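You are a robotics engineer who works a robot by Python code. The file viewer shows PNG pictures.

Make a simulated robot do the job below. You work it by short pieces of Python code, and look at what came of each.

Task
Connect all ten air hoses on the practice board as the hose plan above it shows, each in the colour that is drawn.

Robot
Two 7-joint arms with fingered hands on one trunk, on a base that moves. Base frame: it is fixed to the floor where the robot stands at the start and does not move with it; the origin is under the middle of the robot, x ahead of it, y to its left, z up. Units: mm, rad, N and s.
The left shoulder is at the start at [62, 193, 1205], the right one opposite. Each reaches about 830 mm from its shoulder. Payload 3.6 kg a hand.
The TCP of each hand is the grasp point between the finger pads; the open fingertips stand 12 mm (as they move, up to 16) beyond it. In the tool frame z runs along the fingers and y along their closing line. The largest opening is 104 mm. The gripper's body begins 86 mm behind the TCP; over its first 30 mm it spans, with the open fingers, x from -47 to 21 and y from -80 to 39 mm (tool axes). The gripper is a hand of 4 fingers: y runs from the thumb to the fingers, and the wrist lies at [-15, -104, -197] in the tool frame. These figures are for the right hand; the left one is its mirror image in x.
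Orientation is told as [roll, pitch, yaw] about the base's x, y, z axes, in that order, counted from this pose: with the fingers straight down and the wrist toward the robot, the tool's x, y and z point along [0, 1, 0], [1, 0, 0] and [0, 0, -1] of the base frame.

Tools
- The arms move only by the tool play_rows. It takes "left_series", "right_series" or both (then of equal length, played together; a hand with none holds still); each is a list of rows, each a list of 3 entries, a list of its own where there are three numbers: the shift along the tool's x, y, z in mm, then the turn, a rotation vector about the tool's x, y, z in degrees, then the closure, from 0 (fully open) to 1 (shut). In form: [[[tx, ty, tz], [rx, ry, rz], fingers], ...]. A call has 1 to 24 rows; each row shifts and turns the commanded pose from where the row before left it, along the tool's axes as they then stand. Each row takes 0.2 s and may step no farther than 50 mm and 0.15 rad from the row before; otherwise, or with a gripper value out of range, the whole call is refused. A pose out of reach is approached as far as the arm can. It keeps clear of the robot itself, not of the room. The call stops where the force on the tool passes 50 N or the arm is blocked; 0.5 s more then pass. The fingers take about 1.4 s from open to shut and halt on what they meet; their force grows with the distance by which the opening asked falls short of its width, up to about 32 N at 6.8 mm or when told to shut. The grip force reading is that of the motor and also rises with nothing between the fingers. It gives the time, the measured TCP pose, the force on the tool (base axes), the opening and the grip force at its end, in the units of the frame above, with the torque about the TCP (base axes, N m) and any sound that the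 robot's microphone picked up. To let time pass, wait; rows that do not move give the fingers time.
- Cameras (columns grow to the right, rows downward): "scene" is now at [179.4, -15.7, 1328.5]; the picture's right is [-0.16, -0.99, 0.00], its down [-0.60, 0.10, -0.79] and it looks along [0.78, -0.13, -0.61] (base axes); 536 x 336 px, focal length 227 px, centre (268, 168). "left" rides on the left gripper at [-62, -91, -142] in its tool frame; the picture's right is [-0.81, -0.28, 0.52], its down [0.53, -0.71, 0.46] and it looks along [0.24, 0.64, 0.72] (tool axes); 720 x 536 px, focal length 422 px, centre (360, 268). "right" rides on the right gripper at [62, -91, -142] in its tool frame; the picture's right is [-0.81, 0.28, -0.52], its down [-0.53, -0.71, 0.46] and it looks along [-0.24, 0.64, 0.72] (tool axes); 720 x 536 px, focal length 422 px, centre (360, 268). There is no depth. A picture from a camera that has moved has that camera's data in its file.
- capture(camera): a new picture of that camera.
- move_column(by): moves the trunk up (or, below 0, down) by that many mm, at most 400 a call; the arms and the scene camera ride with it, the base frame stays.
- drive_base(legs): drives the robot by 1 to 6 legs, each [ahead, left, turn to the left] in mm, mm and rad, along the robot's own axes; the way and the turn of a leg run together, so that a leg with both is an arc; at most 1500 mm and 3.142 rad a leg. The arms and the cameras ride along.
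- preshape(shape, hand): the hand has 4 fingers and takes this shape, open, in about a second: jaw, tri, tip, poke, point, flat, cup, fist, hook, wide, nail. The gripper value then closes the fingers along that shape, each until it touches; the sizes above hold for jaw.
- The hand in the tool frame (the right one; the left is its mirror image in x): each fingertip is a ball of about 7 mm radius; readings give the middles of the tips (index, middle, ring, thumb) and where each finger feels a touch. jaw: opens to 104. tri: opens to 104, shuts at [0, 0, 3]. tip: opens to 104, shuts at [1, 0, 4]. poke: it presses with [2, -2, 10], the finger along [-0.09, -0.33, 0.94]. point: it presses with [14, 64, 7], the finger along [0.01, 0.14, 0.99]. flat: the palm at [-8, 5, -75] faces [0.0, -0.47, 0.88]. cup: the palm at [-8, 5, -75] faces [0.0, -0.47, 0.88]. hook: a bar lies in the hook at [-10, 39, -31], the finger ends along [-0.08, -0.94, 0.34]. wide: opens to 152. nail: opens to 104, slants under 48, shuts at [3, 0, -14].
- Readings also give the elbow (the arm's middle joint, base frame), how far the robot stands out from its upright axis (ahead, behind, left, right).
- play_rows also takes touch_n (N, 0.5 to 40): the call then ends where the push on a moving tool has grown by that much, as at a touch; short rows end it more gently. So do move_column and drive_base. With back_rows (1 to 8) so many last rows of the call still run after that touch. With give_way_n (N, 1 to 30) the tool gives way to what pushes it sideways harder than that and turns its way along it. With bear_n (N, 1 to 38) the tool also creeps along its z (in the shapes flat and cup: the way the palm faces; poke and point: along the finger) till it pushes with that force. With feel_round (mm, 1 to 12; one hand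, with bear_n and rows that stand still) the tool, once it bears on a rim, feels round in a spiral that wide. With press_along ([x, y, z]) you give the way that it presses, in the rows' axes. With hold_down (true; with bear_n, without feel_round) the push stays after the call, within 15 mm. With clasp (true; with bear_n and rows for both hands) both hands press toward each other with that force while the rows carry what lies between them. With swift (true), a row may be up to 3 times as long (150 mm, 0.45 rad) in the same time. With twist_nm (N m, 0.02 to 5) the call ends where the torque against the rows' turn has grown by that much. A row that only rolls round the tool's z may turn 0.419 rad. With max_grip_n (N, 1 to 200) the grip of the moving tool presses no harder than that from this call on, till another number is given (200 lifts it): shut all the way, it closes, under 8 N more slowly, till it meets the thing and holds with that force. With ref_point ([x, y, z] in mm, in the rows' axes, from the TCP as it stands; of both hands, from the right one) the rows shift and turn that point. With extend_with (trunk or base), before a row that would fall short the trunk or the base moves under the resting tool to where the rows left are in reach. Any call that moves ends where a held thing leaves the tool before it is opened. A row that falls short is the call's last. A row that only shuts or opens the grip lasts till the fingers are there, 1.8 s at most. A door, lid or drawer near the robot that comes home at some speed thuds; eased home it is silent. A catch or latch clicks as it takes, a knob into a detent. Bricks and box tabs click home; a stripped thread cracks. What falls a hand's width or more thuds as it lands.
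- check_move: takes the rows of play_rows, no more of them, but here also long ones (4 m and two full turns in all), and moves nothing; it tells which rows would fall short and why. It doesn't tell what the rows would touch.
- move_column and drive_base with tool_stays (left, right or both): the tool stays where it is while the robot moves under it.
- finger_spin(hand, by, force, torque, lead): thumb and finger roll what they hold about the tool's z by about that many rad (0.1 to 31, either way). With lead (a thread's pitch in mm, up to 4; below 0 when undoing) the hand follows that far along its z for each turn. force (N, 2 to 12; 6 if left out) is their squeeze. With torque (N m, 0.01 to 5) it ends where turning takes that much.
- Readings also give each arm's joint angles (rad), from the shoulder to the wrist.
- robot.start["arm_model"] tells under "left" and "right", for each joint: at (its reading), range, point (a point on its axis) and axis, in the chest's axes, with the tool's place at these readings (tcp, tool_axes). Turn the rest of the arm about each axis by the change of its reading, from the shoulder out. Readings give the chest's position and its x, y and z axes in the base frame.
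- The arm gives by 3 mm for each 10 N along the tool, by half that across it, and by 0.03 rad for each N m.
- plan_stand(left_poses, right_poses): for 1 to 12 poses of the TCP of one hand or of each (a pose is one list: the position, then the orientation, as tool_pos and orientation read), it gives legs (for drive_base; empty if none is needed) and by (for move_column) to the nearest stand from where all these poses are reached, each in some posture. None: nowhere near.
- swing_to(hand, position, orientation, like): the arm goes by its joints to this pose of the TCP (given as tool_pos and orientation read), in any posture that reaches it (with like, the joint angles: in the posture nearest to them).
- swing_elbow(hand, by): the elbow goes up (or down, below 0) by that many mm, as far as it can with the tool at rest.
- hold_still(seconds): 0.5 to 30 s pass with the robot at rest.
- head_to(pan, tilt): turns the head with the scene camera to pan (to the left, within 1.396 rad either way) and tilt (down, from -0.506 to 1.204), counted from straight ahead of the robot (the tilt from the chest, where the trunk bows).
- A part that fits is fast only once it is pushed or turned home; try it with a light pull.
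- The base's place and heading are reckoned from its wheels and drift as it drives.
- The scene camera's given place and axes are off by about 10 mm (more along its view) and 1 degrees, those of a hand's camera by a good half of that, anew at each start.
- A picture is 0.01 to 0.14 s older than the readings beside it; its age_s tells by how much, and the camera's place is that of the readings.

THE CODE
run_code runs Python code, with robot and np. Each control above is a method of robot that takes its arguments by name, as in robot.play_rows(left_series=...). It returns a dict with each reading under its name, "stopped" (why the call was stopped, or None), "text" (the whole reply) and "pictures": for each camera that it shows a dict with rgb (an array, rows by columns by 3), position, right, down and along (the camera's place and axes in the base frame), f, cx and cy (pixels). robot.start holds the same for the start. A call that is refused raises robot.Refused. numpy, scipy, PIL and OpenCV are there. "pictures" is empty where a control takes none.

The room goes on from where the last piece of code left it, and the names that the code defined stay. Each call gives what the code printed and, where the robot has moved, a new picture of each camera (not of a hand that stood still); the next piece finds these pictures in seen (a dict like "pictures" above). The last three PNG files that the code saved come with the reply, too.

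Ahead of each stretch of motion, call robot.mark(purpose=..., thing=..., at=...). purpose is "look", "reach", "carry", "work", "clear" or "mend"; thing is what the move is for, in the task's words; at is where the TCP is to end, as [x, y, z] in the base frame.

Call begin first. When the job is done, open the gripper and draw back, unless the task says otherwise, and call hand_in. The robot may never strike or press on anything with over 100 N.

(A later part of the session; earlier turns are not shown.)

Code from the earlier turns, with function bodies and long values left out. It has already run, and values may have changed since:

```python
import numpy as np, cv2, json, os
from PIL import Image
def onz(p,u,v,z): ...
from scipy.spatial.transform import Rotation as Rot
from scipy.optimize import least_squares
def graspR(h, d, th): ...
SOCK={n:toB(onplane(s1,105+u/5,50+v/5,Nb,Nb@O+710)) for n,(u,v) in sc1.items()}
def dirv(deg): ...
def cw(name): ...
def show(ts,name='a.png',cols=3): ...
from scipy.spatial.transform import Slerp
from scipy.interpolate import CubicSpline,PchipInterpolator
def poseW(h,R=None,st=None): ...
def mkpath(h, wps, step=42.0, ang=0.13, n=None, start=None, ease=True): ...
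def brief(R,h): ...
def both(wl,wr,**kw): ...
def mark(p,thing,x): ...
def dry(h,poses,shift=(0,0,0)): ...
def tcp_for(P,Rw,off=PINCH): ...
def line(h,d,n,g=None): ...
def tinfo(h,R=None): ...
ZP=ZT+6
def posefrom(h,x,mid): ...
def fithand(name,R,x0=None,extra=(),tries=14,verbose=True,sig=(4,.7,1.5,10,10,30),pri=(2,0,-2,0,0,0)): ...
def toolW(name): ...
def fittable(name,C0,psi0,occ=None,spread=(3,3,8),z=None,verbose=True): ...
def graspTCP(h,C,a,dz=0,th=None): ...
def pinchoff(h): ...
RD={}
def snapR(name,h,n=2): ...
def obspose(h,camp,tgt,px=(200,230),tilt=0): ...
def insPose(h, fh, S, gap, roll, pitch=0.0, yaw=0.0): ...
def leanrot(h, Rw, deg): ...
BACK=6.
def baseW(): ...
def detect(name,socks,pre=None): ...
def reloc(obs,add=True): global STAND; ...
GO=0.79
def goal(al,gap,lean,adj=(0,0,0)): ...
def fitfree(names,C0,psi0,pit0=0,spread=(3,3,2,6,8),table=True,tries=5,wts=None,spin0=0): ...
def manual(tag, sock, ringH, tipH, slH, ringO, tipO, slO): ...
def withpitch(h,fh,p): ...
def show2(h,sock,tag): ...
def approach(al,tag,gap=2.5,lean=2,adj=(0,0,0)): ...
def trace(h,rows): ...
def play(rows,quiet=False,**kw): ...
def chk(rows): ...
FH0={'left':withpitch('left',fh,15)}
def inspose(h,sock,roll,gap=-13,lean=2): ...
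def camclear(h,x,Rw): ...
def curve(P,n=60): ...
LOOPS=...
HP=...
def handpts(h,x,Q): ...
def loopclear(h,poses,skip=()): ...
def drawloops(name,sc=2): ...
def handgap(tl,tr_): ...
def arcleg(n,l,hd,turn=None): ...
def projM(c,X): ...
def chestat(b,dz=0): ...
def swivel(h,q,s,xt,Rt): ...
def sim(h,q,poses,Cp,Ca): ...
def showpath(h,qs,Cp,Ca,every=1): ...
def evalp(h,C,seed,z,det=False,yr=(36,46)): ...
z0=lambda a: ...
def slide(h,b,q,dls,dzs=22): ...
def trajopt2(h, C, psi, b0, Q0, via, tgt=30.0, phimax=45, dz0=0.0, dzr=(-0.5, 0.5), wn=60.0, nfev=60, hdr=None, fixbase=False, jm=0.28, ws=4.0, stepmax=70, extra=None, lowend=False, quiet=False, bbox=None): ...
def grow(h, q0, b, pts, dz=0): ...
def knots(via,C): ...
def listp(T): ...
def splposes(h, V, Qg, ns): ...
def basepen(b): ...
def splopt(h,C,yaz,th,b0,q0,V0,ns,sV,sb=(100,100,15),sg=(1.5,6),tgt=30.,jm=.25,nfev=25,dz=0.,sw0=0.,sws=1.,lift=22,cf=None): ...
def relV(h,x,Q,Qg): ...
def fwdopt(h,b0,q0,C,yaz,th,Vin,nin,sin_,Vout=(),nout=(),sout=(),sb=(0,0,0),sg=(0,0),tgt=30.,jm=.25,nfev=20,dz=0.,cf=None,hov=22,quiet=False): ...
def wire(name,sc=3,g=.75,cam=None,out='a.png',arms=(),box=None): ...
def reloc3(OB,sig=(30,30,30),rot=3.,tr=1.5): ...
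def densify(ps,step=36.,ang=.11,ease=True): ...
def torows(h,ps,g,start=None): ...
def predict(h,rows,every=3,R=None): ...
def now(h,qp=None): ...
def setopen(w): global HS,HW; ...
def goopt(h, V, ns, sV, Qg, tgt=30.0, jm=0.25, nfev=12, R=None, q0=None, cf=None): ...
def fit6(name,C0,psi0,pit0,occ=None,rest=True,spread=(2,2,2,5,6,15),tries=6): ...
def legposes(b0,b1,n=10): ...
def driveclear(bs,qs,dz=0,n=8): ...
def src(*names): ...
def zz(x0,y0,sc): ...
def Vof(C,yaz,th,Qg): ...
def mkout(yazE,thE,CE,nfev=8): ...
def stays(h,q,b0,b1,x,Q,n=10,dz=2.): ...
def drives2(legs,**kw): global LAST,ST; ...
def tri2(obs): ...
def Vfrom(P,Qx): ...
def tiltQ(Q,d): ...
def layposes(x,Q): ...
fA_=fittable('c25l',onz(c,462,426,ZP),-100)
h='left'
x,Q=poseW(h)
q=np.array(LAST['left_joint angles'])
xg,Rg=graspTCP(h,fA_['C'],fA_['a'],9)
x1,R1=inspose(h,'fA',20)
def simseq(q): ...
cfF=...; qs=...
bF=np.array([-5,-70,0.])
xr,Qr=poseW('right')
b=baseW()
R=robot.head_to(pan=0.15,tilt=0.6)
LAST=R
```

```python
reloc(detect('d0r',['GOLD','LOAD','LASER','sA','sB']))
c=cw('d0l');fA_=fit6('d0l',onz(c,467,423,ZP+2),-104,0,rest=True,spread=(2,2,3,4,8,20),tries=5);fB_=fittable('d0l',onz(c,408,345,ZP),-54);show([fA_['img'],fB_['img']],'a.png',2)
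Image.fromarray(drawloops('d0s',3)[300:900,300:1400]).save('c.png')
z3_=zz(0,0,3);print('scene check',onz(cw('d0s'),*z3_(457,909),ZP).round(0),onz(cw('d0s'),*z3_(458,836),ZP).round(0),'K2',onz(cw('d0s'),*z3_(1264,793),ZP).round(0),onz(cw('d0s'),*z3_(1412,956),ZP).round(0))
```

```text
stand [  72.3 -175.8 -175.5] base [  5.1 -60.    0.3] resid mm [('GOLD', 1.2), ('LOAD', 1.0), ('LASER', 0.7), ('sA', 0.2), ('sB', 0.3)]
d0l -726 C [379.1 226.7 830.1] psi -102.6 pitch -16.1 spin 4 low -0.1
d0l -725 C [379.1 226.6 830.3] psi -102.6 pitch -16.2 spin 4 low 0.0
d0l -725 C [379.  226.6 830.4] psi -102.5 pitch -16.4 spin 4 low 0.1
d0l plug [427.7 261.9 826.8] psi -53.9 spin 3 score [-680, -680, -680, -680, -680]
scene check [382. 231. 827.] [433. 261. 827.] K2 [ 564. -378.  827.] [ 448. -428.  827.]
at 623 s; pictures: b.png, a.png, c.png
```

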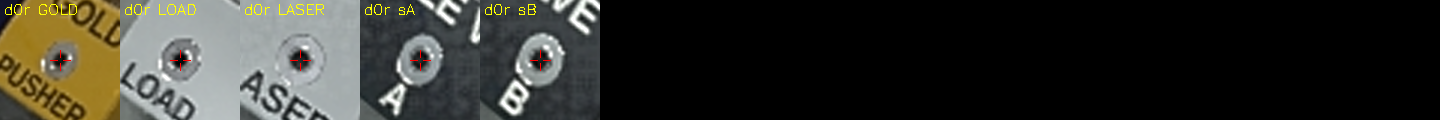

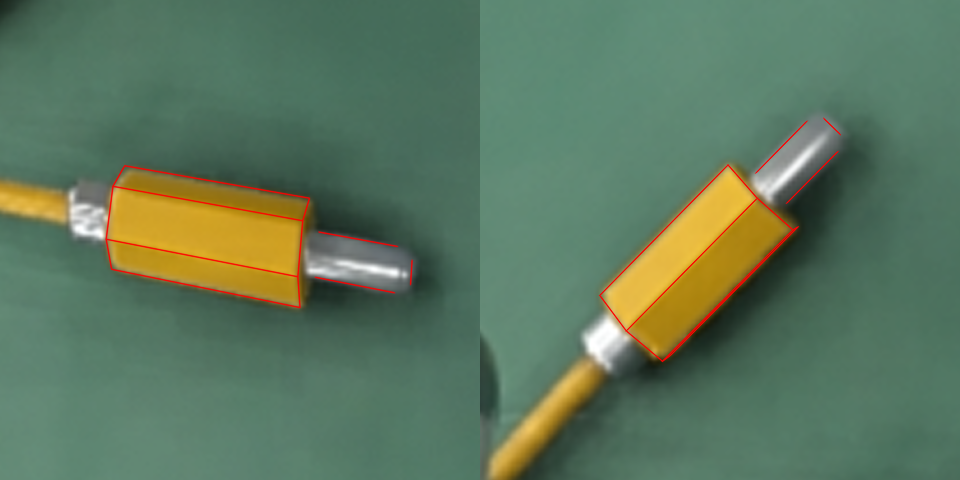

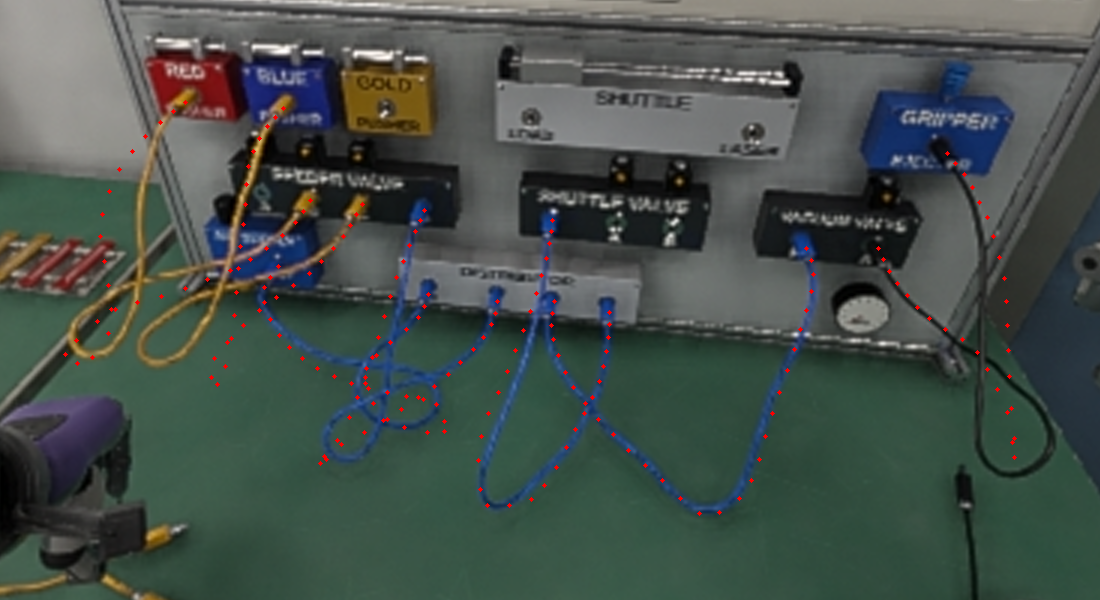

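```python
def polyd(P,L):
    a=L[:-1][None];b=L[1:][None];d=b-a;t=np.clip(((P[:,None]-a)*d).sum(2)/(d*d).sum(2),0,1);return np.linalg.norm(P[:,None]-(a+t[...,None]*d),axis=2)
def fitloop(views,s0,s1,init,N=16):
    # views: (name, ordered polyline in pixels from s0 to s1)
    X0=init[np.linspace(0,len(init)-1,N).astype(int)].copy();cs=[(cw(k),np.array(L,float)) for k,L in views];ends=[SOCK[s0]-[18,0,0],SOCK[s1]-[18,0,0]]
    def par(L): s=np.r_[0,np.cumsum(np.linalg.norm(np.diff(L,axis=0),axis=1))];return s
    def build(y): return np.vstack([ends[0],y[:3*(N-2)].reshape(-1,3),ends[1]])
    def res(y):
        X=build(y);r=[]
        for i,(c,L) in enumerate(cs):
            s=par(L);t=y[3*(N-2)+i*(N-2):3*(N-2)+(i+1)*(N-2)]*s[-1]/100;f=PchipInterpolator(s,L);r+=list((projM(c,X[1:-1])[0]-f(t)).ravel()/.7)+list(np.maximum(0,.5-np.diff(np.r_[0,t/s[-1]*100,100])))
        sg=np.linalg.norm(np.diff(X,axis=0),axis=1);return np.r_[r,(sg-sg.mean())/3,(np.diff(np.vstack([ends[0]+[sg.mean(),0,0],X,ends[1]+[sg.mean(),0,0]]),2,axis=0)/8).ravel()]
    t0=[]
    for c,L in cs: s=par(projM(c,X0)[0]);t0+=list(s[1:-1]/s[-1]*100)
    so=least_squares(res,np.r_[X0[1:-1].ravel(),t0]);X=build(so.x);print('cost',round(so.cost),'len',np.linalg.norm(np.diff(X,axis=0),axis=1).sum().round());return curve(np.vstack([SOCK[s0],X,SOCK[s1]]))
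z5=zz(130,100,5)
Y1a=[z5(*p) for p in[(705,203),(650,232),(615,290),(585,345),(545,405),(512,428),(488,412),(497,382),(540,372),(600,378),(670,392),(740,386),(780,372)]][::-1]
Y2a=[z5(*p) for p in[(785,240),(735,265),(680,315),(635,375),(590,425),(540,447),(513,437),(530,415),(570,407),(640,418),(720,428),(790,414),(830,398)]][::-1]
Y1b=[z3_(*p) for p in[(482,402),(460,425),(446,470),(440,520),(441,575),(430,625),(402,656),(378,650),(374,632),(400,600),(440,582),(500,570),(560,548),(590,522),(603,505)]][::-1]
Y2b=[z3_(*p) for p in[(583,405),(562,435),(548,480),(538,530),(522,590),(498,640),(462,663),(440,650),(455,622),(500,597),(560,580),(615,555),(645,528),(657,508)]][::-1]
n1=fitloop([('c23s',Y1a),('d0s',Y1b)],'fB','RED',LOOPS['Y1']);n2=fitloop([('c23s',Y2a),('d0s',Y2b)],'fC','BLUE',LOOPS['Y2'])
print(n1[::5].round(0).tolist());print(n2[::5].round(0).tolist());LOOPS['Y1'],LOOPS['Y2']=n1,n2
Image.fromarray(drawloops('d0s',3)[300:900,300:1400]).save('c.png');Image.fromarray(drawloops('d0l',2)[:500]).save('b.png');print(FH0['left']['x'])
```

```text
cost 40 len 479.0
cost 32 len 479.0
[[686.0, 210.0, 980.0], [646.0, 221.0, 974.0], [616.0, 251.0, 962.0], [593.0, 287.0, 959.0], [565.0, 320.0, 964.0], [524.0, 333.0, 970.0], [486.0, 313.0, 968.0], [516.0, 290.0, 970.0], [551.0, 293.0, 999.0], [580.0, 303.0, 1030.0], [612.0, 307.0, 1059.0], [651.0, 307.0, 1078.0]]
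[[686.0, 159.0, 980.0], [646.0, 170.0, 972.0], [618.0, 200.0, 957.0], [594.0, 236.0, 952.0], [563.0, 267.0, 956.0], [522.0, 278.0, 966.0], [492.0, 252.0, 966.0], [509.0, 221.0, 983.0], [540.0, 212.0, 1012.0], [573.0, 212.0, 1041.0], [610.0, 215.0, 1064.0], [651.0, 216.0, 1078.0]]
[ 6.12  0.17 -2.55  0.23  8.   -5.26]
at 623 s; pictures: c.png, b.png
```

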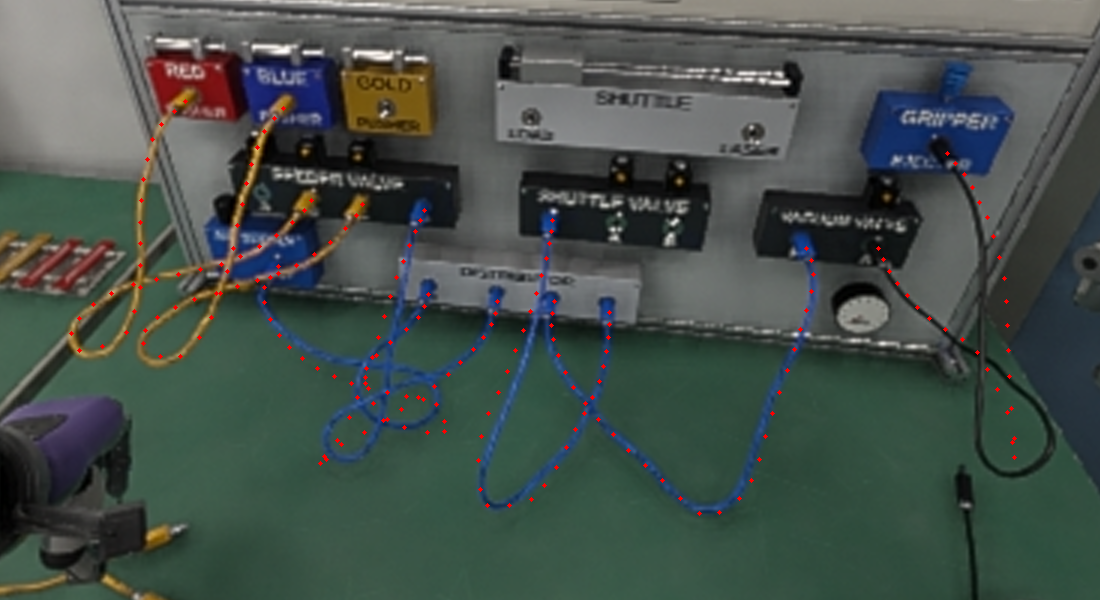

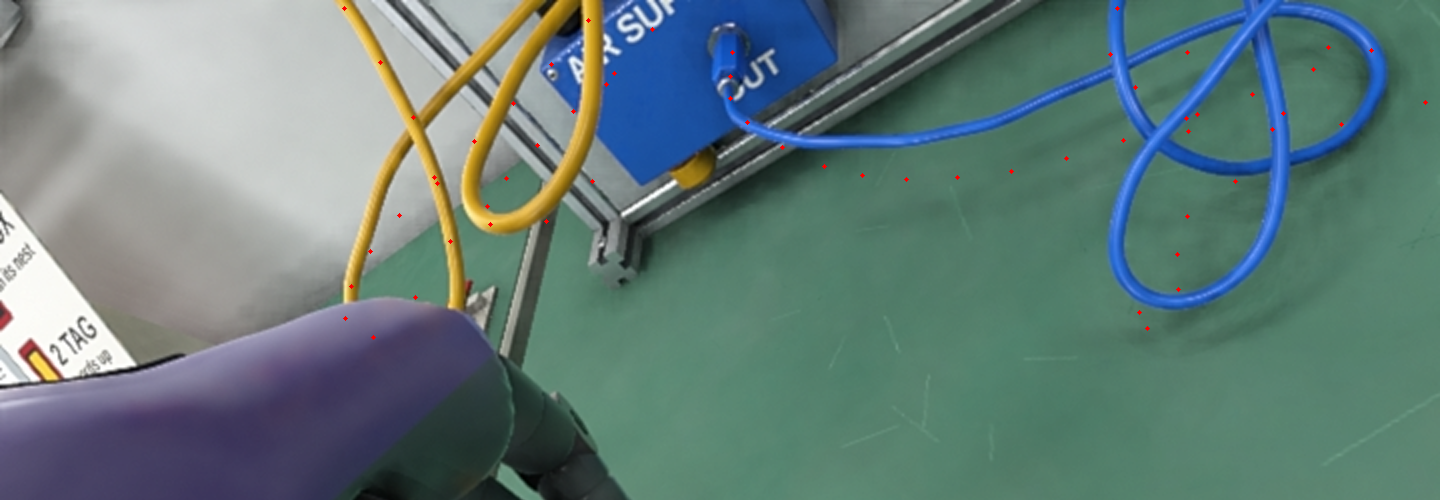

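```python
h='left'
def fhp(h,p):
    x_=FH0[h]['x'].copy();x_[4]=p;ps=posefrom(h,x_,FH0[h]['mid']);return dict(FH0[h],x=x_,a=ps[1],tip=ps[0]+ps[1]*25.25,C=ps[0])
def insp(h,f,sock,roll,gap,lean=2):
    x1,R1=insPose(h,f,SOCK[sock],gap,roll);t=x1+R1@f['tip'];R1=leanrot(h,R1,lean)@R1;return t-R1@f['tip'],R1
def lc(h,ps,ks=('Y1','Y2')): o=loopclear(h,ps);return {k:o[k][0] for k in ks}
for p in(-4,6,14):
    for roll in(10,18,24,30,36):
        x1,R1=insp(h,fhp(h,p),'fA',roll,-13);x2,_=insp(h,fhp(h,p),'fA',roll,14)
        print(p,roll,'home',lc(h,[(x1,R1)]),'gap14',lc(h,[(x2,R1)]),'cam',camclear(h,x1,R1),' back/up:',[min(lc(h,[(x2+np.array(d)*t,R1) for t in np.linspace(0,1,12)]).values()) for d in([-160,0,0],[-160,0,40],[-160,0,90],[-120,0,130])])
print(HP.round(0).tolist())
```

```text
-4 10 home {'Y1': 6, 'Y2': -6} gap14 {'Y1': -10, 'Y2': -6} cam 34.9  back/up: [-10, -10, -10, -10]
-4 18 home {'Y1': 4, 'Y2': 5} gap14 {'Y1': -11, 'Y2': 4} cam 38.6  back/up: [-12, -15, -15, -15]
-4 24 home {'Y1': -4, 'Y2': 12} gap14 {'Y1': -8, 'Y2': 11} cam 41.3  back/up: [-11, -10, -10, -9]
-4 30 home {'Y1': -12, 'Y2': 19} gap14 {'Y1': -7, 'Y2': 20} cam 43.1  back/up: [-9, -8, -8, -9]
-4 36 home {'Y1': -18, 'Y2': 27} gap14 {'Y1': -14, 'Y2': 25} cam 42.7  back/up: [-14, -14, -14, -14]
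6 10 home {'Y1': 5, 'Y2': -4} gap14 {'Y1': -10, 'Y2': -6} cam 12.9  back/up: [-10, -10, -10, -10]
6 18 home {'Y1': 2, 'Y2': 5} gap14 {'Y1': -13, 'Y2': 5} cam 21.1  back/up: [-14, -13, -14, -13]
6 24 home {'Y1': -7, 'Y2': 13} gap14 {'Y1': -7, 'Y2': 13} cam 24.0  back/up: [-9, -9, -8, -8]
6 30 home {'Y1': -16, 'Y2': 22} gap14 {'Y1': -12, 'Y2': 22} cam 25.1  back/up: [-12, -12, -12, -12]
6 36 home {'Y1': -21, 'Y2': 31} gap14 {'Y1': -20, 'Y2': 26} cam 24.7  back/up: [-20, -20, -20, -20]
14 10 home {'Y1': 4, 'Y2': -3} gap14 {'Y1': -10, 'Y2': -6} cam 6.2  back/up: [-10, -10, -10, -10]
14 18 home {'Y1': 0, 'Y2': 6} gap14 {'Y1': -11, 'Y2': 5} cam 7.1  back/up: [-12, -13, -11, -11]
14 24 home {'Y1': -9, 'Y2': 15} gap14 {'Y1': -7, 'Y2': 14} cam 7.1  back/up: [-9, -8, -8, -8]
14 30 home {'Y1': -17, 'Y2': 24} gap14 {'Y1': -16, 'Y2': 23} cam 7.1  back/up: [-16, -16, -16, -16]
14 36 home {'Y1': -22, 'Y2': 33} gap14 {'Y1': -24, 'Y2': 28} cam 7.1  back/up: [-24, -24, -24, -24]
[[-3.0, 19.0, -14.0, 8.0], [-5.0, 35.0, -22.0, 9.0], [-5.0, 47.0, -37.0, 10.0], [12.0, 45.0, -42.0, 10.0], [30.0, 45.0, -45.0, 10.0], [9.0, 5.0, -45.0, 10.0], [25.0, 0.0, -52.0, 10.0], [-5.0, 38.0, -62.0, 10.0], [30.0, 38.0, -65.0, 10.0], [-8.0, 25.0, -88.0, 15.0], [32.0, 25.0, -88.0, 15.0], [-2.0, -19.0, -15.0, 8.0], [-2.0, -44.0, -19.0, 10.0], [0.0, -47.0, -40.0, 10.0], [0.0, -45.0, -62.0, 15.0], [0.0, -42.0, -92.0, 22.0], [12.0, -15.0, -110.0, 30.0], [12.0, -45.0, -135.0, 35.0], [14.0, -75.0, -165.0, 40.0], [15.0, -104.0, -197.0, 45.0], [-67.0, -105.0, -157.0, 18.0]]
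at 623 s; pictures: none, as the robot has not moved
```

```python
def sight(h,x,Q,camp,P):
    X=handpts(h,x,Q);r=HP[:,3]
    def dd(Y): d=camp-P;t=np.clip((Y-P)@d/(d@d),0,1);return np.linalg.norm(Y-(P+t[:,None]*d),axis=1)
    th=np.linspace(X[11]+Q@[0,6,0],X[12],6)
    return round(float(min((dd(X)-r).min(),(dd(th)-8).min())),1),round(float(min(dd(curve(C[::3],200)).min() for C in LOOPS.values())-2),1)
x1,R1=insp('left',fhp('left',4),'fA',24,14);S=SOCK['fA']
for camp,tilt in[((320,-70,990),0),((320,-70,975),0),((320,-70,975),20),((335,-90,980),10),((300,-100,965),10)]:
    camp=np.array(camp,float);xo,Ro=obspose('right',camp,S,tilt=tilt)
    print(camp,tilt,'tcp',xo.round(0),{k:v[0] for k,v in loopclear('right',[(xo,Ro)]).items() if v[0]<80},'sight tip',sight('left',x1,R1,camp,S-[14,0,0]),'ring',sight('left',x1,R1,camp,S),dry('right',[(xo,Ro)])[:90])
print(poseW('right')[0],np.round(LAST['right_joint angles'],2));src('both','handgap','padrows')
```

```text
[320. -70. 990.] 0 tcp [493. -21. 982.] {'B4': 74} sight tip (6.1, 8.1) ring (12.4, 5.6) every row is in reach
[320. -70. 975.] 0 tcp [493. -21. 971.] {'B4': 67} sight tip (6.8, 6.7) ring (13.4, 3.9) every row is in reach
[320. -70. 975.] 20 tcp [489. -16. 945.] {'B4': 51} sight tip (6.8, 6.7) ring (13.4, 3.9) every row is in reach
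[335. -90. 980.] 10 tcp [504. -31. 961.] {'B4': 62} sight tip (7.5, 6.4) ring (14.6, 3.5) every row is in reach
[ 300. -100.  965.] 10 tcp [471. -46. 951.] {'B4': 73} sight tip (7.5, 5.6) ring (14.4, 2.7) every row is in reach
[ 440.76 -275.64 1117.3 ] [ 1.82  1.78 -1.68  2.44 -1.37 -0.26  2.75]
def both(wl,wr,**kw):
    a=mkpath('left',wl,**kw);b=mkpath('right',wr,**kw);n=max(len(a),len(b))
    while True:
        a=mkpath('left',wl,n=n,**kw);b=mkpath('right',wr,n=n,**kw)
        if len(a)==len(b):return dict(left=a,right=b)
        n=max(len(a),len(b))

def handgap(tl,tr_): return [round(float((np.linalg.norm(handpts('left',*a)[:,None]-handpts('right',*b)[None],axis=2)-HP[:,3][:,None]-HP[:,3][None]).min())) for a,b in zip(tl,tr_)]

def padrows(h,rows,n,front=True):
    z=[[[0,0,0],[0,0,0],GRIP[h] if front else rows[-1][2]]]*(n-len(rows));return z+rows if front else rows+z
at 623 s; pictures: scene
```

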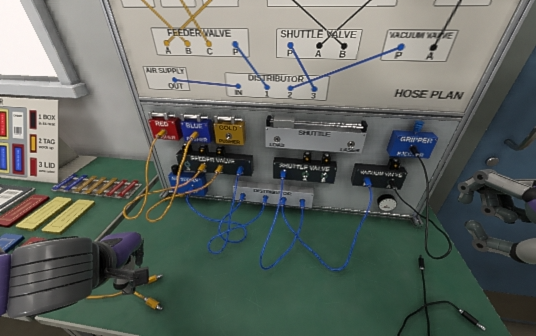

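```python
h='left';aA=dirv(fA_['psi']);CA_=fA_['C'];THA=np.radians(23)
zp_=(CA_-fA_['a']*BACK)[2];print('axis height at pinch',zp_)
xg,Rg=graspTCP(h,CA_,aA,dz=zp_-ZP+12,th=THA)
xo,Ro=obspose('right',np.array([355,-38,988.]),SOCK['fA'],tilt=0);xr,Qr=poseW('right')
rows=both([(xg+[0,0,14],Rg,GO),(xg,Rg,GO)],[(np.array([455,-130,1060.]),Slerp([0,1],Rot.from_matrix([Qr,Ro]))(.55).as_matrix(),None),(xo,Ro,None)],step=36)
print(len(rows['left']),loopclear('right',trace('right',rows['right'])),loopclear('left',trace('left',rows['left'])),min(handgap(trace('left',rows['left']),trace('right',rows['right']))));qs=predict(h,rows[h],every=4)
if 'every row' in chk(rows):
    mark('reach','plug of the yellow hose',xg-[0,0,12]);R=play(rows);snapR('g1A',h);snapR('g1O','right');tinfo(h)
    f6=fitfree(['d0l','g1A'],CA_,fA_['psi'],-16,spread=(1.5,1.5,1.5,3,4),table=True)
```

```text
axis height at pinch 831.7682415459208
11 {'Y1': (228, 10), 'B2': (112, 10), 'B1': (144, 10), 'B3': (118, 10), 'Y2': (185, 10), 'K1': (102, 0), 'B4': (37, 10)} {'Y1': (54, 0), 'B2': (93, 10), 'B1': (154, 10), 'B3': (310, 9), 'Y2': (44, 0), 'K1': (460, 0), 'B4': (209, 9)} 244
0 tcp [394. 244. 905.] elb [ 113.  435. 1163.] q [ 1.07  1.44 -1.07  2.44  0.47 -1.32  1.48] ipip/loopY 13 mpip/loopY 18 ikn/loopY 19 tb 91.6
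4 tcp [385. 234. 891.] elb [  80.  442. 1204.] q [ 1.01  1.61 -1.11  2.35  0.59 -0.75  1.32] ipip/loopY 21 mpip/loopY 21 rpip/loopY 23 tb 79.1
8 tcp [381. 229. 856.] elb [  81.  442. 1197.] q [ 0.91  1.6  -1.13  2.1   1.21 -0.29  0.58] rpip/loopY 20 mpip/loopY 21 rkn/loopY 23 tb 43.6
10 tcp [381. 229. 831.] elb [  89.  440. 1180.] q [ 0.88  1.54 -1.14  2.    1.59 -0.24  0.15] back2/loopY 26 rkn/loopY 26 ikn/loopY 29 tb 19.0
  least clearance 13.9 rail 265.5 bench 95.0 joint margin 0.07 err 9.2
check: right hand would fall short: row 3 (row 3: joint 4 at its end (1 is at the shoulder); short by 23.0 mm and 0.0 rad; another posture of the arm reaches the last pose; with extend_with the robot looks for a place from which the rows are in reach)
left fingertips at the last pose, as now bent (base frame): [[771.0, 257.0, 846.0], [771.0, 289.0, 872.0], [783.0, 304.0, 873.0], [745.0, 285.0, 847.0]]
right fingertips at the last pose, as now bent (base frame): [[753.0, 9.0, 1003.0], [713.0, -4.0, 1004.0], [705.0, -21.0, 1006.0], [729.0, 7.0, 974.0]]
  left ends at [381. 229. 831.] max n tcp 394 cam 329 min z 831
  right ends at [528.  11. 980.] max n tcp 528 cam 352 min z 980
at 623 s; pictures: scene
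```

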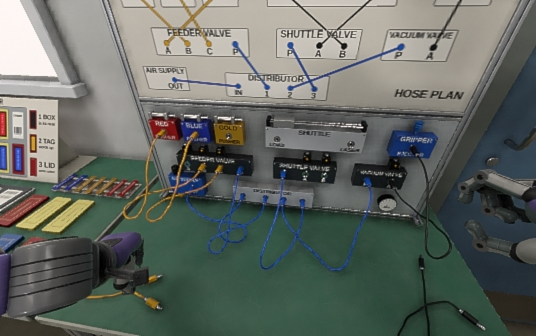

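```python
sl=Slerp([0,1],Rot.from_matrix([Qr,Ro]))
rows=both([(xg+[0,0,14],Rg,GO),(xg,Rg,GO)],[(np.array([495,-215,1090.]),sl(.3).as_matrix(),None),(np.array([520,-90,1025.]),sl(.75).as_matrix(),None),(xo,Ro,None)],step=36)
print(len(rows['left']),loopclear('right',trace('right',rows['right'])))
if 'every row' in chk(rows):
    mark('reach','plug of the yellow hose',xg-[0,0,12]);R=play(rows);snapR('g1A',h);snapR('g1O','right');tinfo(h)
    f6=fitfree(['d0l','g1A'],CA_,fA_['psi'],-16,spread=(1.5,1.5,1.5,3,4),table=True)
```

```text
11 {'Y1': (228, 10), 'B2': (112, 10), 'B1': (144, 10), 'B3': (117, 9), 'Y2': (185, 10), 'K1': (78, 1), 'B4': (37, 10)}
check: every row is in reach
left fingertips at the last pose, as now bent (base frame): [[771.0, 257.0, 846.0], [771.0, 289.0, 872.0], [783.0, 304.0, 873.0], [745.0, 285.0, 847.0]]
right fingertips at the last pose, as now bent (base frame): [[753.0, 9.0, 1004.0], [713.0, -4.0, 1004.0], [705.0, -21.0, 1006.0], [729.0, 7.0, 974.0]]
  left ends at [381. 229. 831.] max n tcp 394 cam 329 min z 831
  right ends at [528.  11. 980.] max n tcp 528 cam 352 min z 980
left t 625.7 tcp [379.4 228.4 832.2] yaw/pitch [-102.4   -5.1] F [ 0.2 -0.2 -0.7] w 22.6 gf 0.2 stop None
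    left joints allow a turn about the tool's z of: [0.0, 0.0]
    right joints allow a turn about the tool's z of: [2.618, -5.411]
    stops so far: 1, the hardest at 57 N
right t 625.7 tcp [525.3   9.4 979.8] yaw/pitch [102.4 -16.1] F [-0.4  0.1 -0.5] w 22.2 gf 0.1 stop None
    left joints allow a turn about the tool's z of: [0.0, 0.0]
    right joints allow a turn about the tool's z of: [2.618, -5.411]
    stops so far: 1, the hardest at 57 N
  tips W [398.2 227.  846.5] [361.6 235.6 846.4] tool [-3.1, 18.7, -14.1] [-2.6, -18.9, -14.4] M [ 0.02 -0.03 -0.01]
   -1250 [378.8 226.4 831.4] psi,pitch,spin [-101.9  -16.7    3.6]
   -1250 [378.8 226.4 831.4] psi,pitch,spin [-102.1  -16.7    3.7]
   -1250 [378.8 226.4 831.4] psi,pitch,spin [-102.1  -16.3    3.5]
   -1249 [378.9 226.3 831.4] psi,pitch,spin [-102.2  -16.1    3.7]
at 626 s; pictures: scene, right, left, a.png
```

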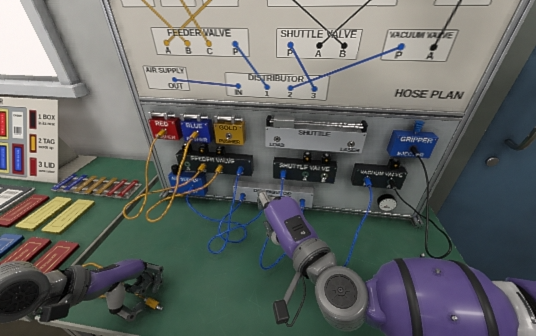

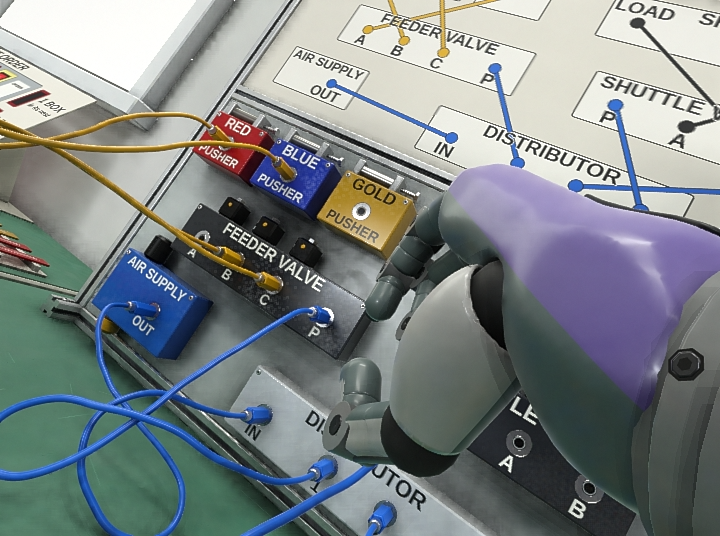

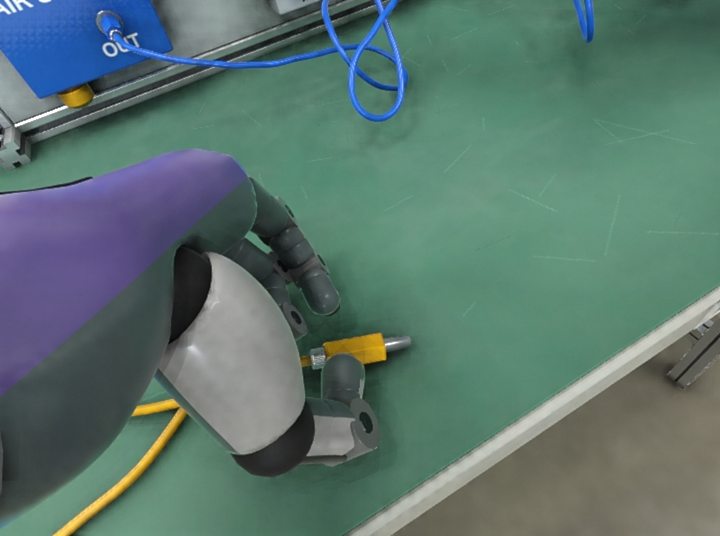

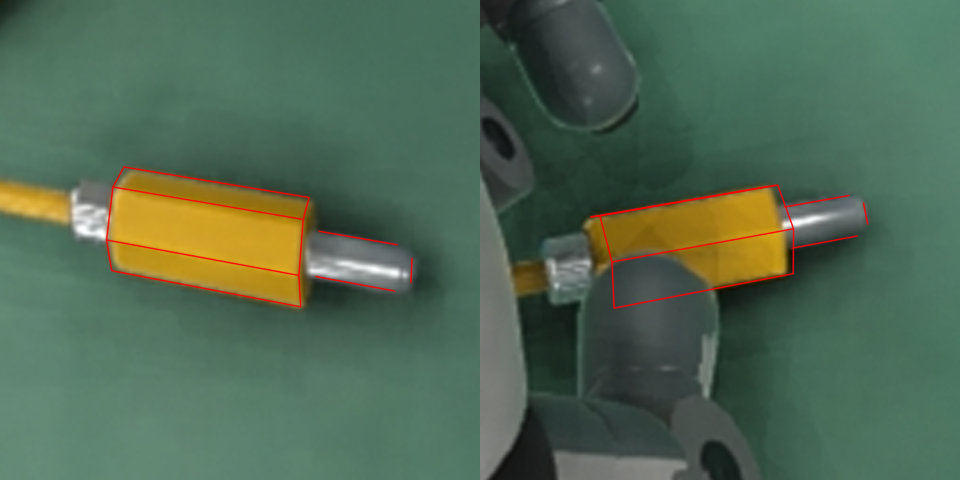

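```python
h='left';a3=f6['a'];aH=dirv(f6['psi']);P=f6['C']-a3*BACK;P[2]=832.4;Rg=graspR(h,aH,THA);xg=tcp_for(P,Rg,pinchoff(h))
R=play({h:mkpath(h,[(xg,Rg,GO)],start=toolW('g1A'),n=3,ease=False)+[[[0,0,0],[0,0,0],GO]]},quiet=True);tinfo(h)
R=play({h:[[[0,0,0],[0,0,0],1.0]]*3},max_grip_n=5);tinfo(h);snapR('g1c',h)
o=fithand('g1c',RD['g1c'],pri=(6,0,-2,0,-11,0),sig=(4,.6,2.5,3,10,30),tries=6);show([o['img']],'a.png',1)
```

```text
tips W [398.3 226.6 832.6] [361.7 235.1 833. ] tool [-3.1, 18.7, -14.1] [-2.6, -18.9, -14.4] M [-0.01  0.01  0.02]
left t 628.5 tcp [379.5 228.2 818.7] yaw/pitch [-102.1   -5.1] F [-0.2  0.5  0.4] w 7.3 gf 4.5 stop None
    left_touch: [[-1.8, 5.2, -12.6], -, -, [-3.0, -8.0, -10.9]]
    left joints allow a turn about the tool's z of: [0.0, 0.0]
    stops so far: 1, the hardest at 57 N
  tips W [389.3 228.5 832.4] [367.9 233.9 833.4] tool [-3.2, 9.5, -13.6] [-2.8, -12.6, -14.7] M [ 0.02 -0.01  0.02]
   g1c -713.6 along,left,up,yaw,pitch,spin [ 5.9 -0.5 -3.5 -3.2 -2.1  4. ]
   g1c -709.8 along,left,up,yaw,pitch,spin [ 5.9 -0.4 -3.9 -3.4 -1.1  4. ]
   g1c -706.9 along,left,up,yaw,pitch,spin [ 6.1  0.  -4.5 -4.2 -0.5  4. ]
at 628 s; pictures: scene, left, a.png
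```

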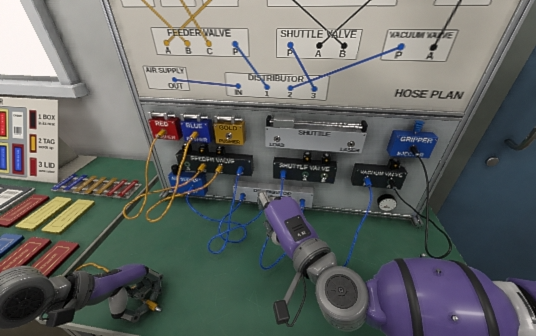

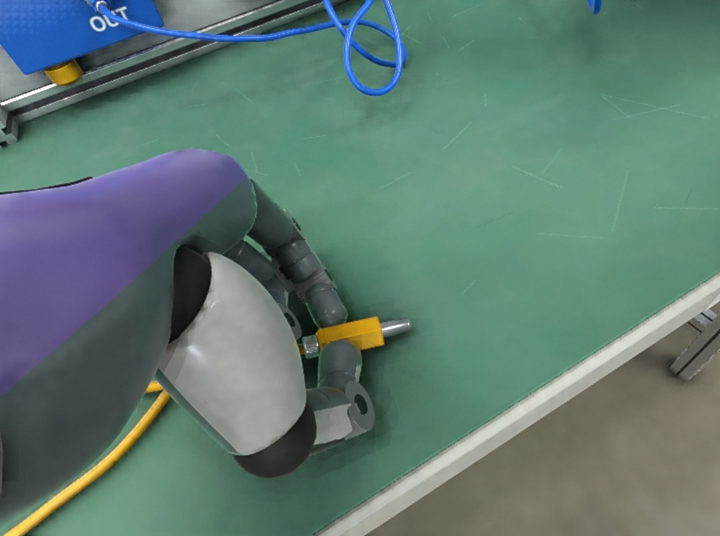

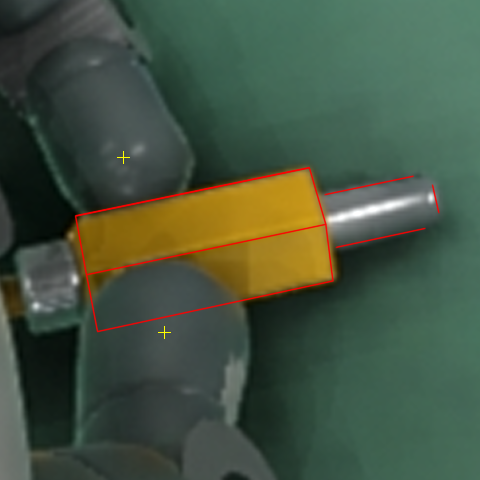

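```python
h='left';mark('carry','yellow hose plug to port A of the feeder valve',SOCK['fA']-[14,0,12])
R=play({h:line(h,[0,0,24],3)});tinfo(h);snapR('g1l',h)
fh=fithand('g1l',RD['g1l'],pri=(6,0,-3,0,0,0),sig=(4,.6,1.5,1.5,10,30),tries=6);show([fh['img']],'a.png',1)
fA6=withpitch(h,fh,8)
def carrypath(h,fh,sock,roll,via,lean=2,gap=14):
    x1,R1=insp(h,fh,sock,roll,gap,lean);sl=Slerp([0,1],Rot.from_matrix([poseW(h)[1],R1]))
    return mkpath(h,[(np.array(v[0],float),sl(v[1]).as_matrix(),1.) for v in via]+[(x1,R1,1.)],step=28,ang=.11),x1
for via in([((388,235,930),.35),((425,246,1000),.8),((520,250,1005),1.),((605,252,975),1.)],[((388,235,930),.35),((425,242,1005),.85),((520,245,1000),1.),((605,250,972),1.)]):
    rows,x1=carrypath(h,fA6,'fA',25,via);tr=trace(h,rows);print(x1.round(0),len(rows),[min(lc(h,[p]).values()) for p in tr],min(handgap(tr,[poseW('right')]*len(tr))));qs=predict(h,rows,every=0);print(qs[-1].round(2));chk({h:rows})
```

```text
left t 629.5 tcp [378.  229.3 841.2] yaw/pitch [-102.2   -5.1] F [-0.1  0.3 -0.7] w 6.5 gf 4.7 stop None
    left_touch: [[-3.3, 3.4, -9.7], -, -, [-2.8, -8.0, -11.5]]
    left joints allow a turn about the tool's z of: [0.0, 0.0]
    stops so far: 1, the hardest at 57 N
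  tips W [387.4 229.2 854. ] [366.5 235.  855.9] tool [-3.2, 9.1, -12.6] [-2.8, -12.6, -14.7] M [-0.03  0.06  0.  ]
   g1l -528.3 along,left,up,yaw,pitch,spin [ 5.6 -0.6 -4.  -0.7 -5.4  3.9]
   g1l -528.2 along,left,up,yaw,pitch,spin [ 5.6 -0.6 -4.1 -0.5 -5.5  3.9]
   g1l -527.3 along,left,up,yaw,pitch,spin [ 5.6 -0.5 -4.2 -0.8 -4.9  3.8]
[644. 257. 970.] 23 [71, 67, 63, 59, 54, 51, 52, 52, 52, 53, 56, 58, 60, 58, 50, 37, 30, 15, -8, 0, -6, -9, -8] 185
  least clearance -112.0 rail 154.3 bench 99.0 joint margin 0.1 err 5.1
[ 1.57  0.77 -0.94  1.34  0.85 -1.61  2.15]
check: every row is in reach
left fingertips at the last pose, as now bent (base frame): [[996.0, 157.0, 979.0], [976.0, 176.0, 1017.0], [960.0, 185.0, 1018.0], [985.0, 142.0, 990.0]]
  left ends at [644. 257. 970.] max n tcp 644 cam 663 min z 850
[644. 257. 970.] 24 [71, 67, 63, 59, 54, 51, 52, 53, 53, 55, 59, 62, 65, 67, 64, 55, 39, 27, 10, -7, -2, -8, -9, -8] 180
  least clearance -114.9 rail 154.3 bench 99.0 joint margin 0.08 err 4.1
[ 1.57  0.77 -0.95  1.34  0.85 -1.61  2.16]
check: every row is in reach
left fingertips at the last pose, as now bent (base frame): [[996.0, 158.0, 979.0], [976.0, 176.0, 1018.0], [960.0, 185.0, 1018.0], [985.0, 142.0, 990.0]]
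  left ends at [644. 257. 970.] max n tcp 644 cam 663 min z 850
at 629 s; pictures: scene, left, a.png
```

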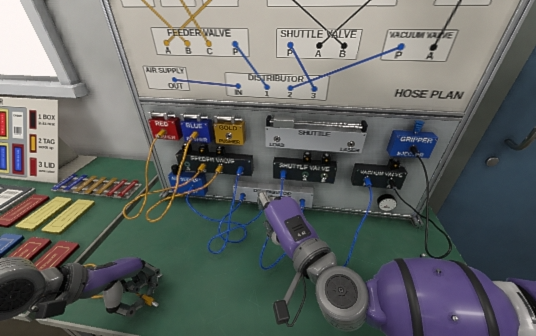

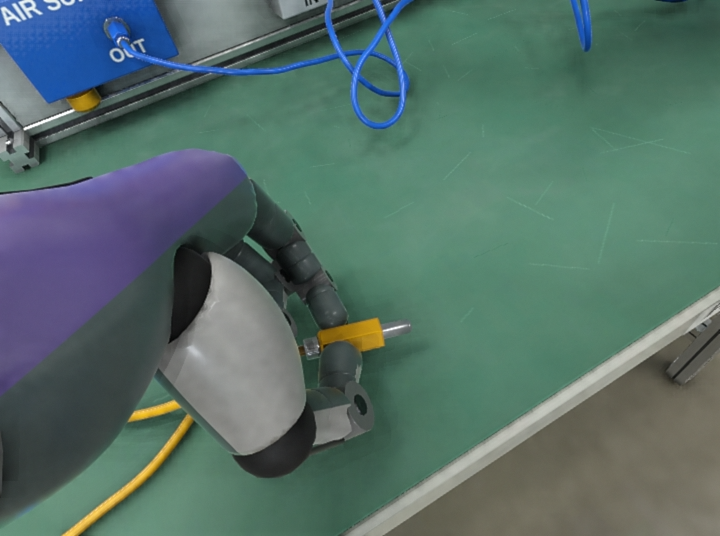

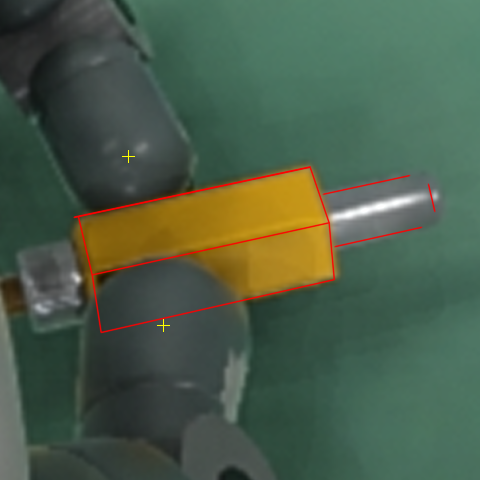

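```python
h='left';fA6=withpitch(h,fh,6)
rows,x1=carrypath(h,fA6,'fA',25,[((388,235,930),.35),((425,244,1002),.85),((520,247,1003),1.),((605,251,976),1.)]);tr=trace(h,rows);k=[i for i,p in enumerate(tr) if p[0][0]>500][0]+1
R=play({h:rows[:k]},max_grip_n=6);tinfo(h);snapR('g1m',h);snapR('g1mo','right');rest=rows[k:]
o=fithand('g1m',RD['g1m'],pri=(6,0,-3,0,4,0),sig=(4,.6,1.5,4,10,30),tries=6);show([o['img']],'a.png',1)
```

```text
left t 633.7 tcp [ 528.4  247.2 1004.8] yaw/pitch [-1.7 -3.6] F [-0.4  0.3  0.4] w 5.7 gf 3.5 stop None
    left_touch: [[-3.9, 3.9, -9.4], -, -, [-4.6, -7.6, -10.2]]
    left joints allow a turn about the tool's z of: [1.745, -0.873]
    stops so far: 1, the hardest at 57 N
  tips W [ 526.1  261.3 1012.6] [ 525.   242.  1023.3] tool [-3.2, 9.4, -12.8] [-2.8, -12.6, -14.7] M [-0.    0.02  0.  ]
   g1m -588.3 along,left,up,yaw,pitch,spin [ 6.7 -0.5 -3.7 -0.9 13.9  4.1]
   g1m -587.1 along,left,up,yaw,pitch,spin [ 6.6 -0.1 -4.3 -0.1 12.2  3.9]
   g1m -582.2 along,left,up,yaw,pitch,spin [ 6.4 -0.5 -3.8  1.3 10.7  3.6]
at 634 s; pictures: scene, left, a.png
```

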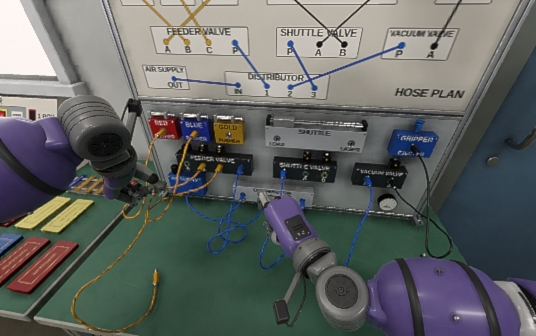

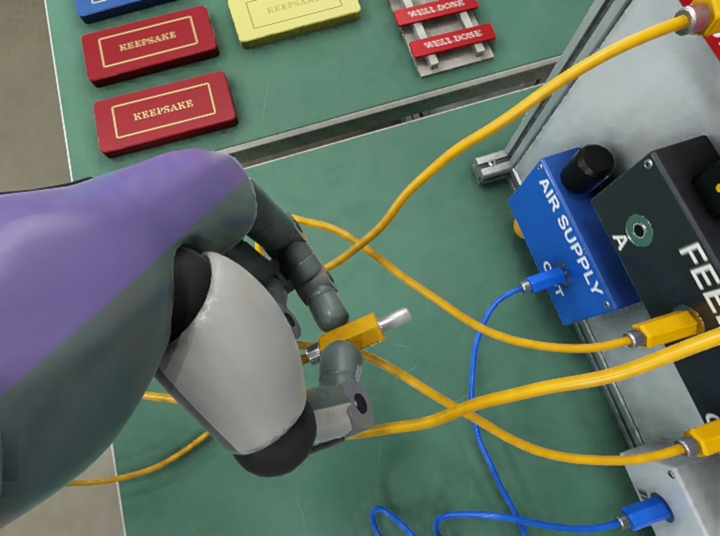

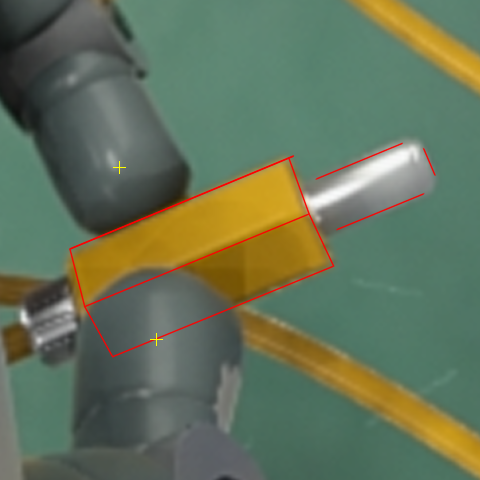

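```python
h='left';fA12=withpitch(h,o,12);fA12=withpitch(h,fh,12)
rows,x1=carrypath(h,fA12,'fA',25,[((605,251,977),.9)]);rows=mkpath(h,[(np.array([605,251,977.]),insp(h,fA12,'fA',25,14)[1],1.),(*insp(h,fA12,'fA',25,14),1.)],step=18)
tr=trace(h,rows);print([min(lc(h,[p]).values()) for p in tr],'cam at home',camclear(h,tr[-1][0]+[27,0,0],tr[-1][1]))
if 'every row' in chk({h:rows}):
    R=play({h:rows});tinfo(h);show2(h,'fA','g1p')
```

```text
[7, -7, -3, -2, -5, -9, -10, -7] cam at home 16.7
check: every row is in reach
left fingertips at the last pose, as now bent (base frame): [[997.0, 158.0, 977.0], [978.0, 173.0, 1015.0], [963.0, 183.0, 1017.0], [985.0, 142.0, 988.0]]
  left ends at [643. 257. 970.] max n tcp 643 cam 674 min z 970
left t 636.7 tcp [643.5 257.9 969.4] yaw/pitch [-3.8 -9.3] F [-0.7  0.2 -0.1] w 4.9 gf 3.6 stop None
    left_touch: [[-1.4, 3.7, -9.3], -, -, [-3.8, -7.6, -9.8]]
    left joints allow a turn about the tool's z of: [1.571, -0.698]
    stops so far: 1, the hardest at 57 N
  tips W [642.5 271.9 977.4] [641.7 252.7 988.2] tool [-3.2, 9.4, -12.8] [-2.8, -12.6, -14.7] M [ 0.01 -0.02  0.03]
at 637 s; pictures: scene, left, c.png
```

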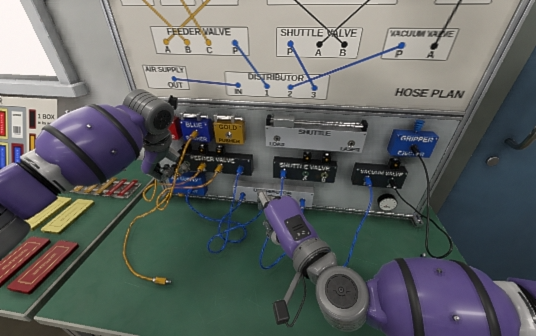

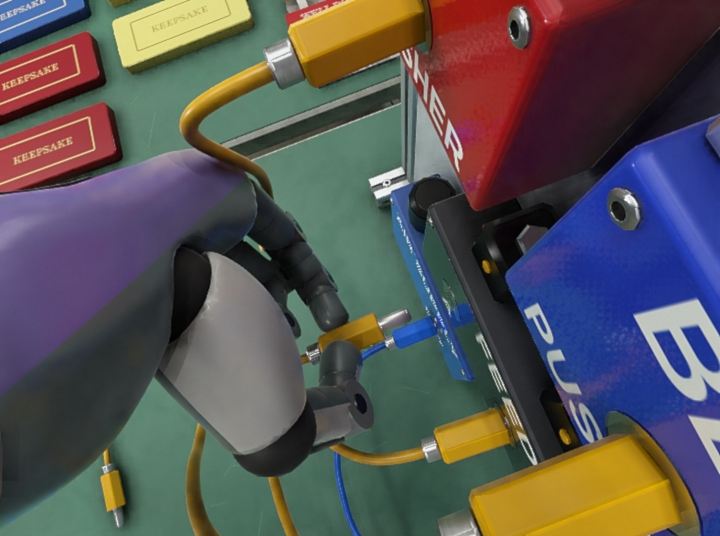

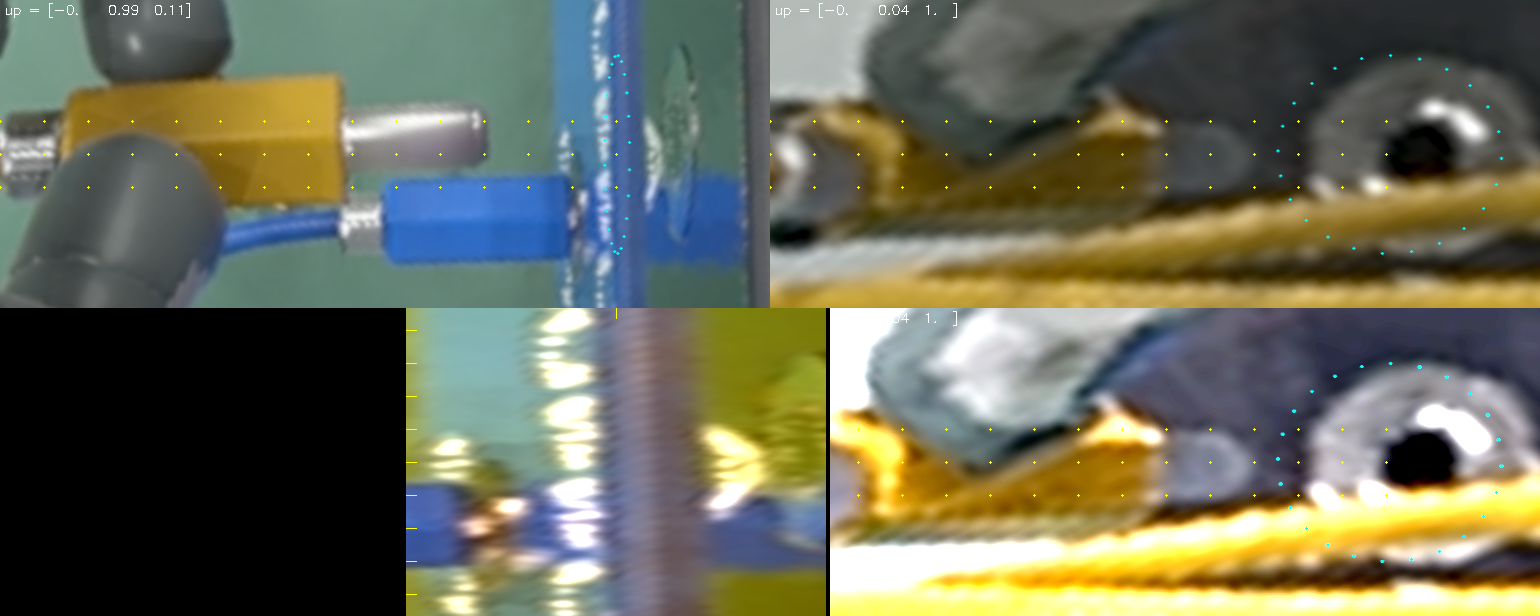

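```python
al=manual('g1p','fA',(682,143),(487,135),2.4,(1420,154),(1226,157),1.0)
xA,RA=goal(al,2.5,3);print('cam clear at home',camclear('left',xA+[15.5,0,0],RA))
approach(al,'g1q',gap=3.5,lean=3)
```

```text
tip-S [-17.7   0.8  -0.3] gap by observer 17.6 yaw,pitch [2.3 0.9] in hand yaw,pitch [ 1.  11.7]
cam clear at home 17.7
cam front at home (np.float64(694.7), array([ 234., 1166.]))
check: every row is in reach
left fingertips at the last pose, as now bent (base frame): [[1009.0, 149.0, 977.0], [990.0, 166.0, 1014.0], [974.0, 176.0, 1015.0], [996.0, 134.0, 987.0]]
  left ends at [658. 258. 969.] max n tcp 658 cam 683 min z 969
left t 637.8 tcp [658.4 258.2 968.3] yaw/pitch [-4.7 -7.5] F [0.6 0.  0.9] w 4.9 gf 3.4 stop None
    left_touch: [[-1.2, 3.7, -8.9], -, -, [-4.6, -8.1, -9.6]]
    left joints allow a turn about the tool's z of: [1.571, -0.698]
    stops so far: 1, the hardest at 57 N
[1.641, 0.724, -1.016, 1.208, 0.888, -1.573, 2.07]
at 638 s; pictures: scene, left, c.png
```

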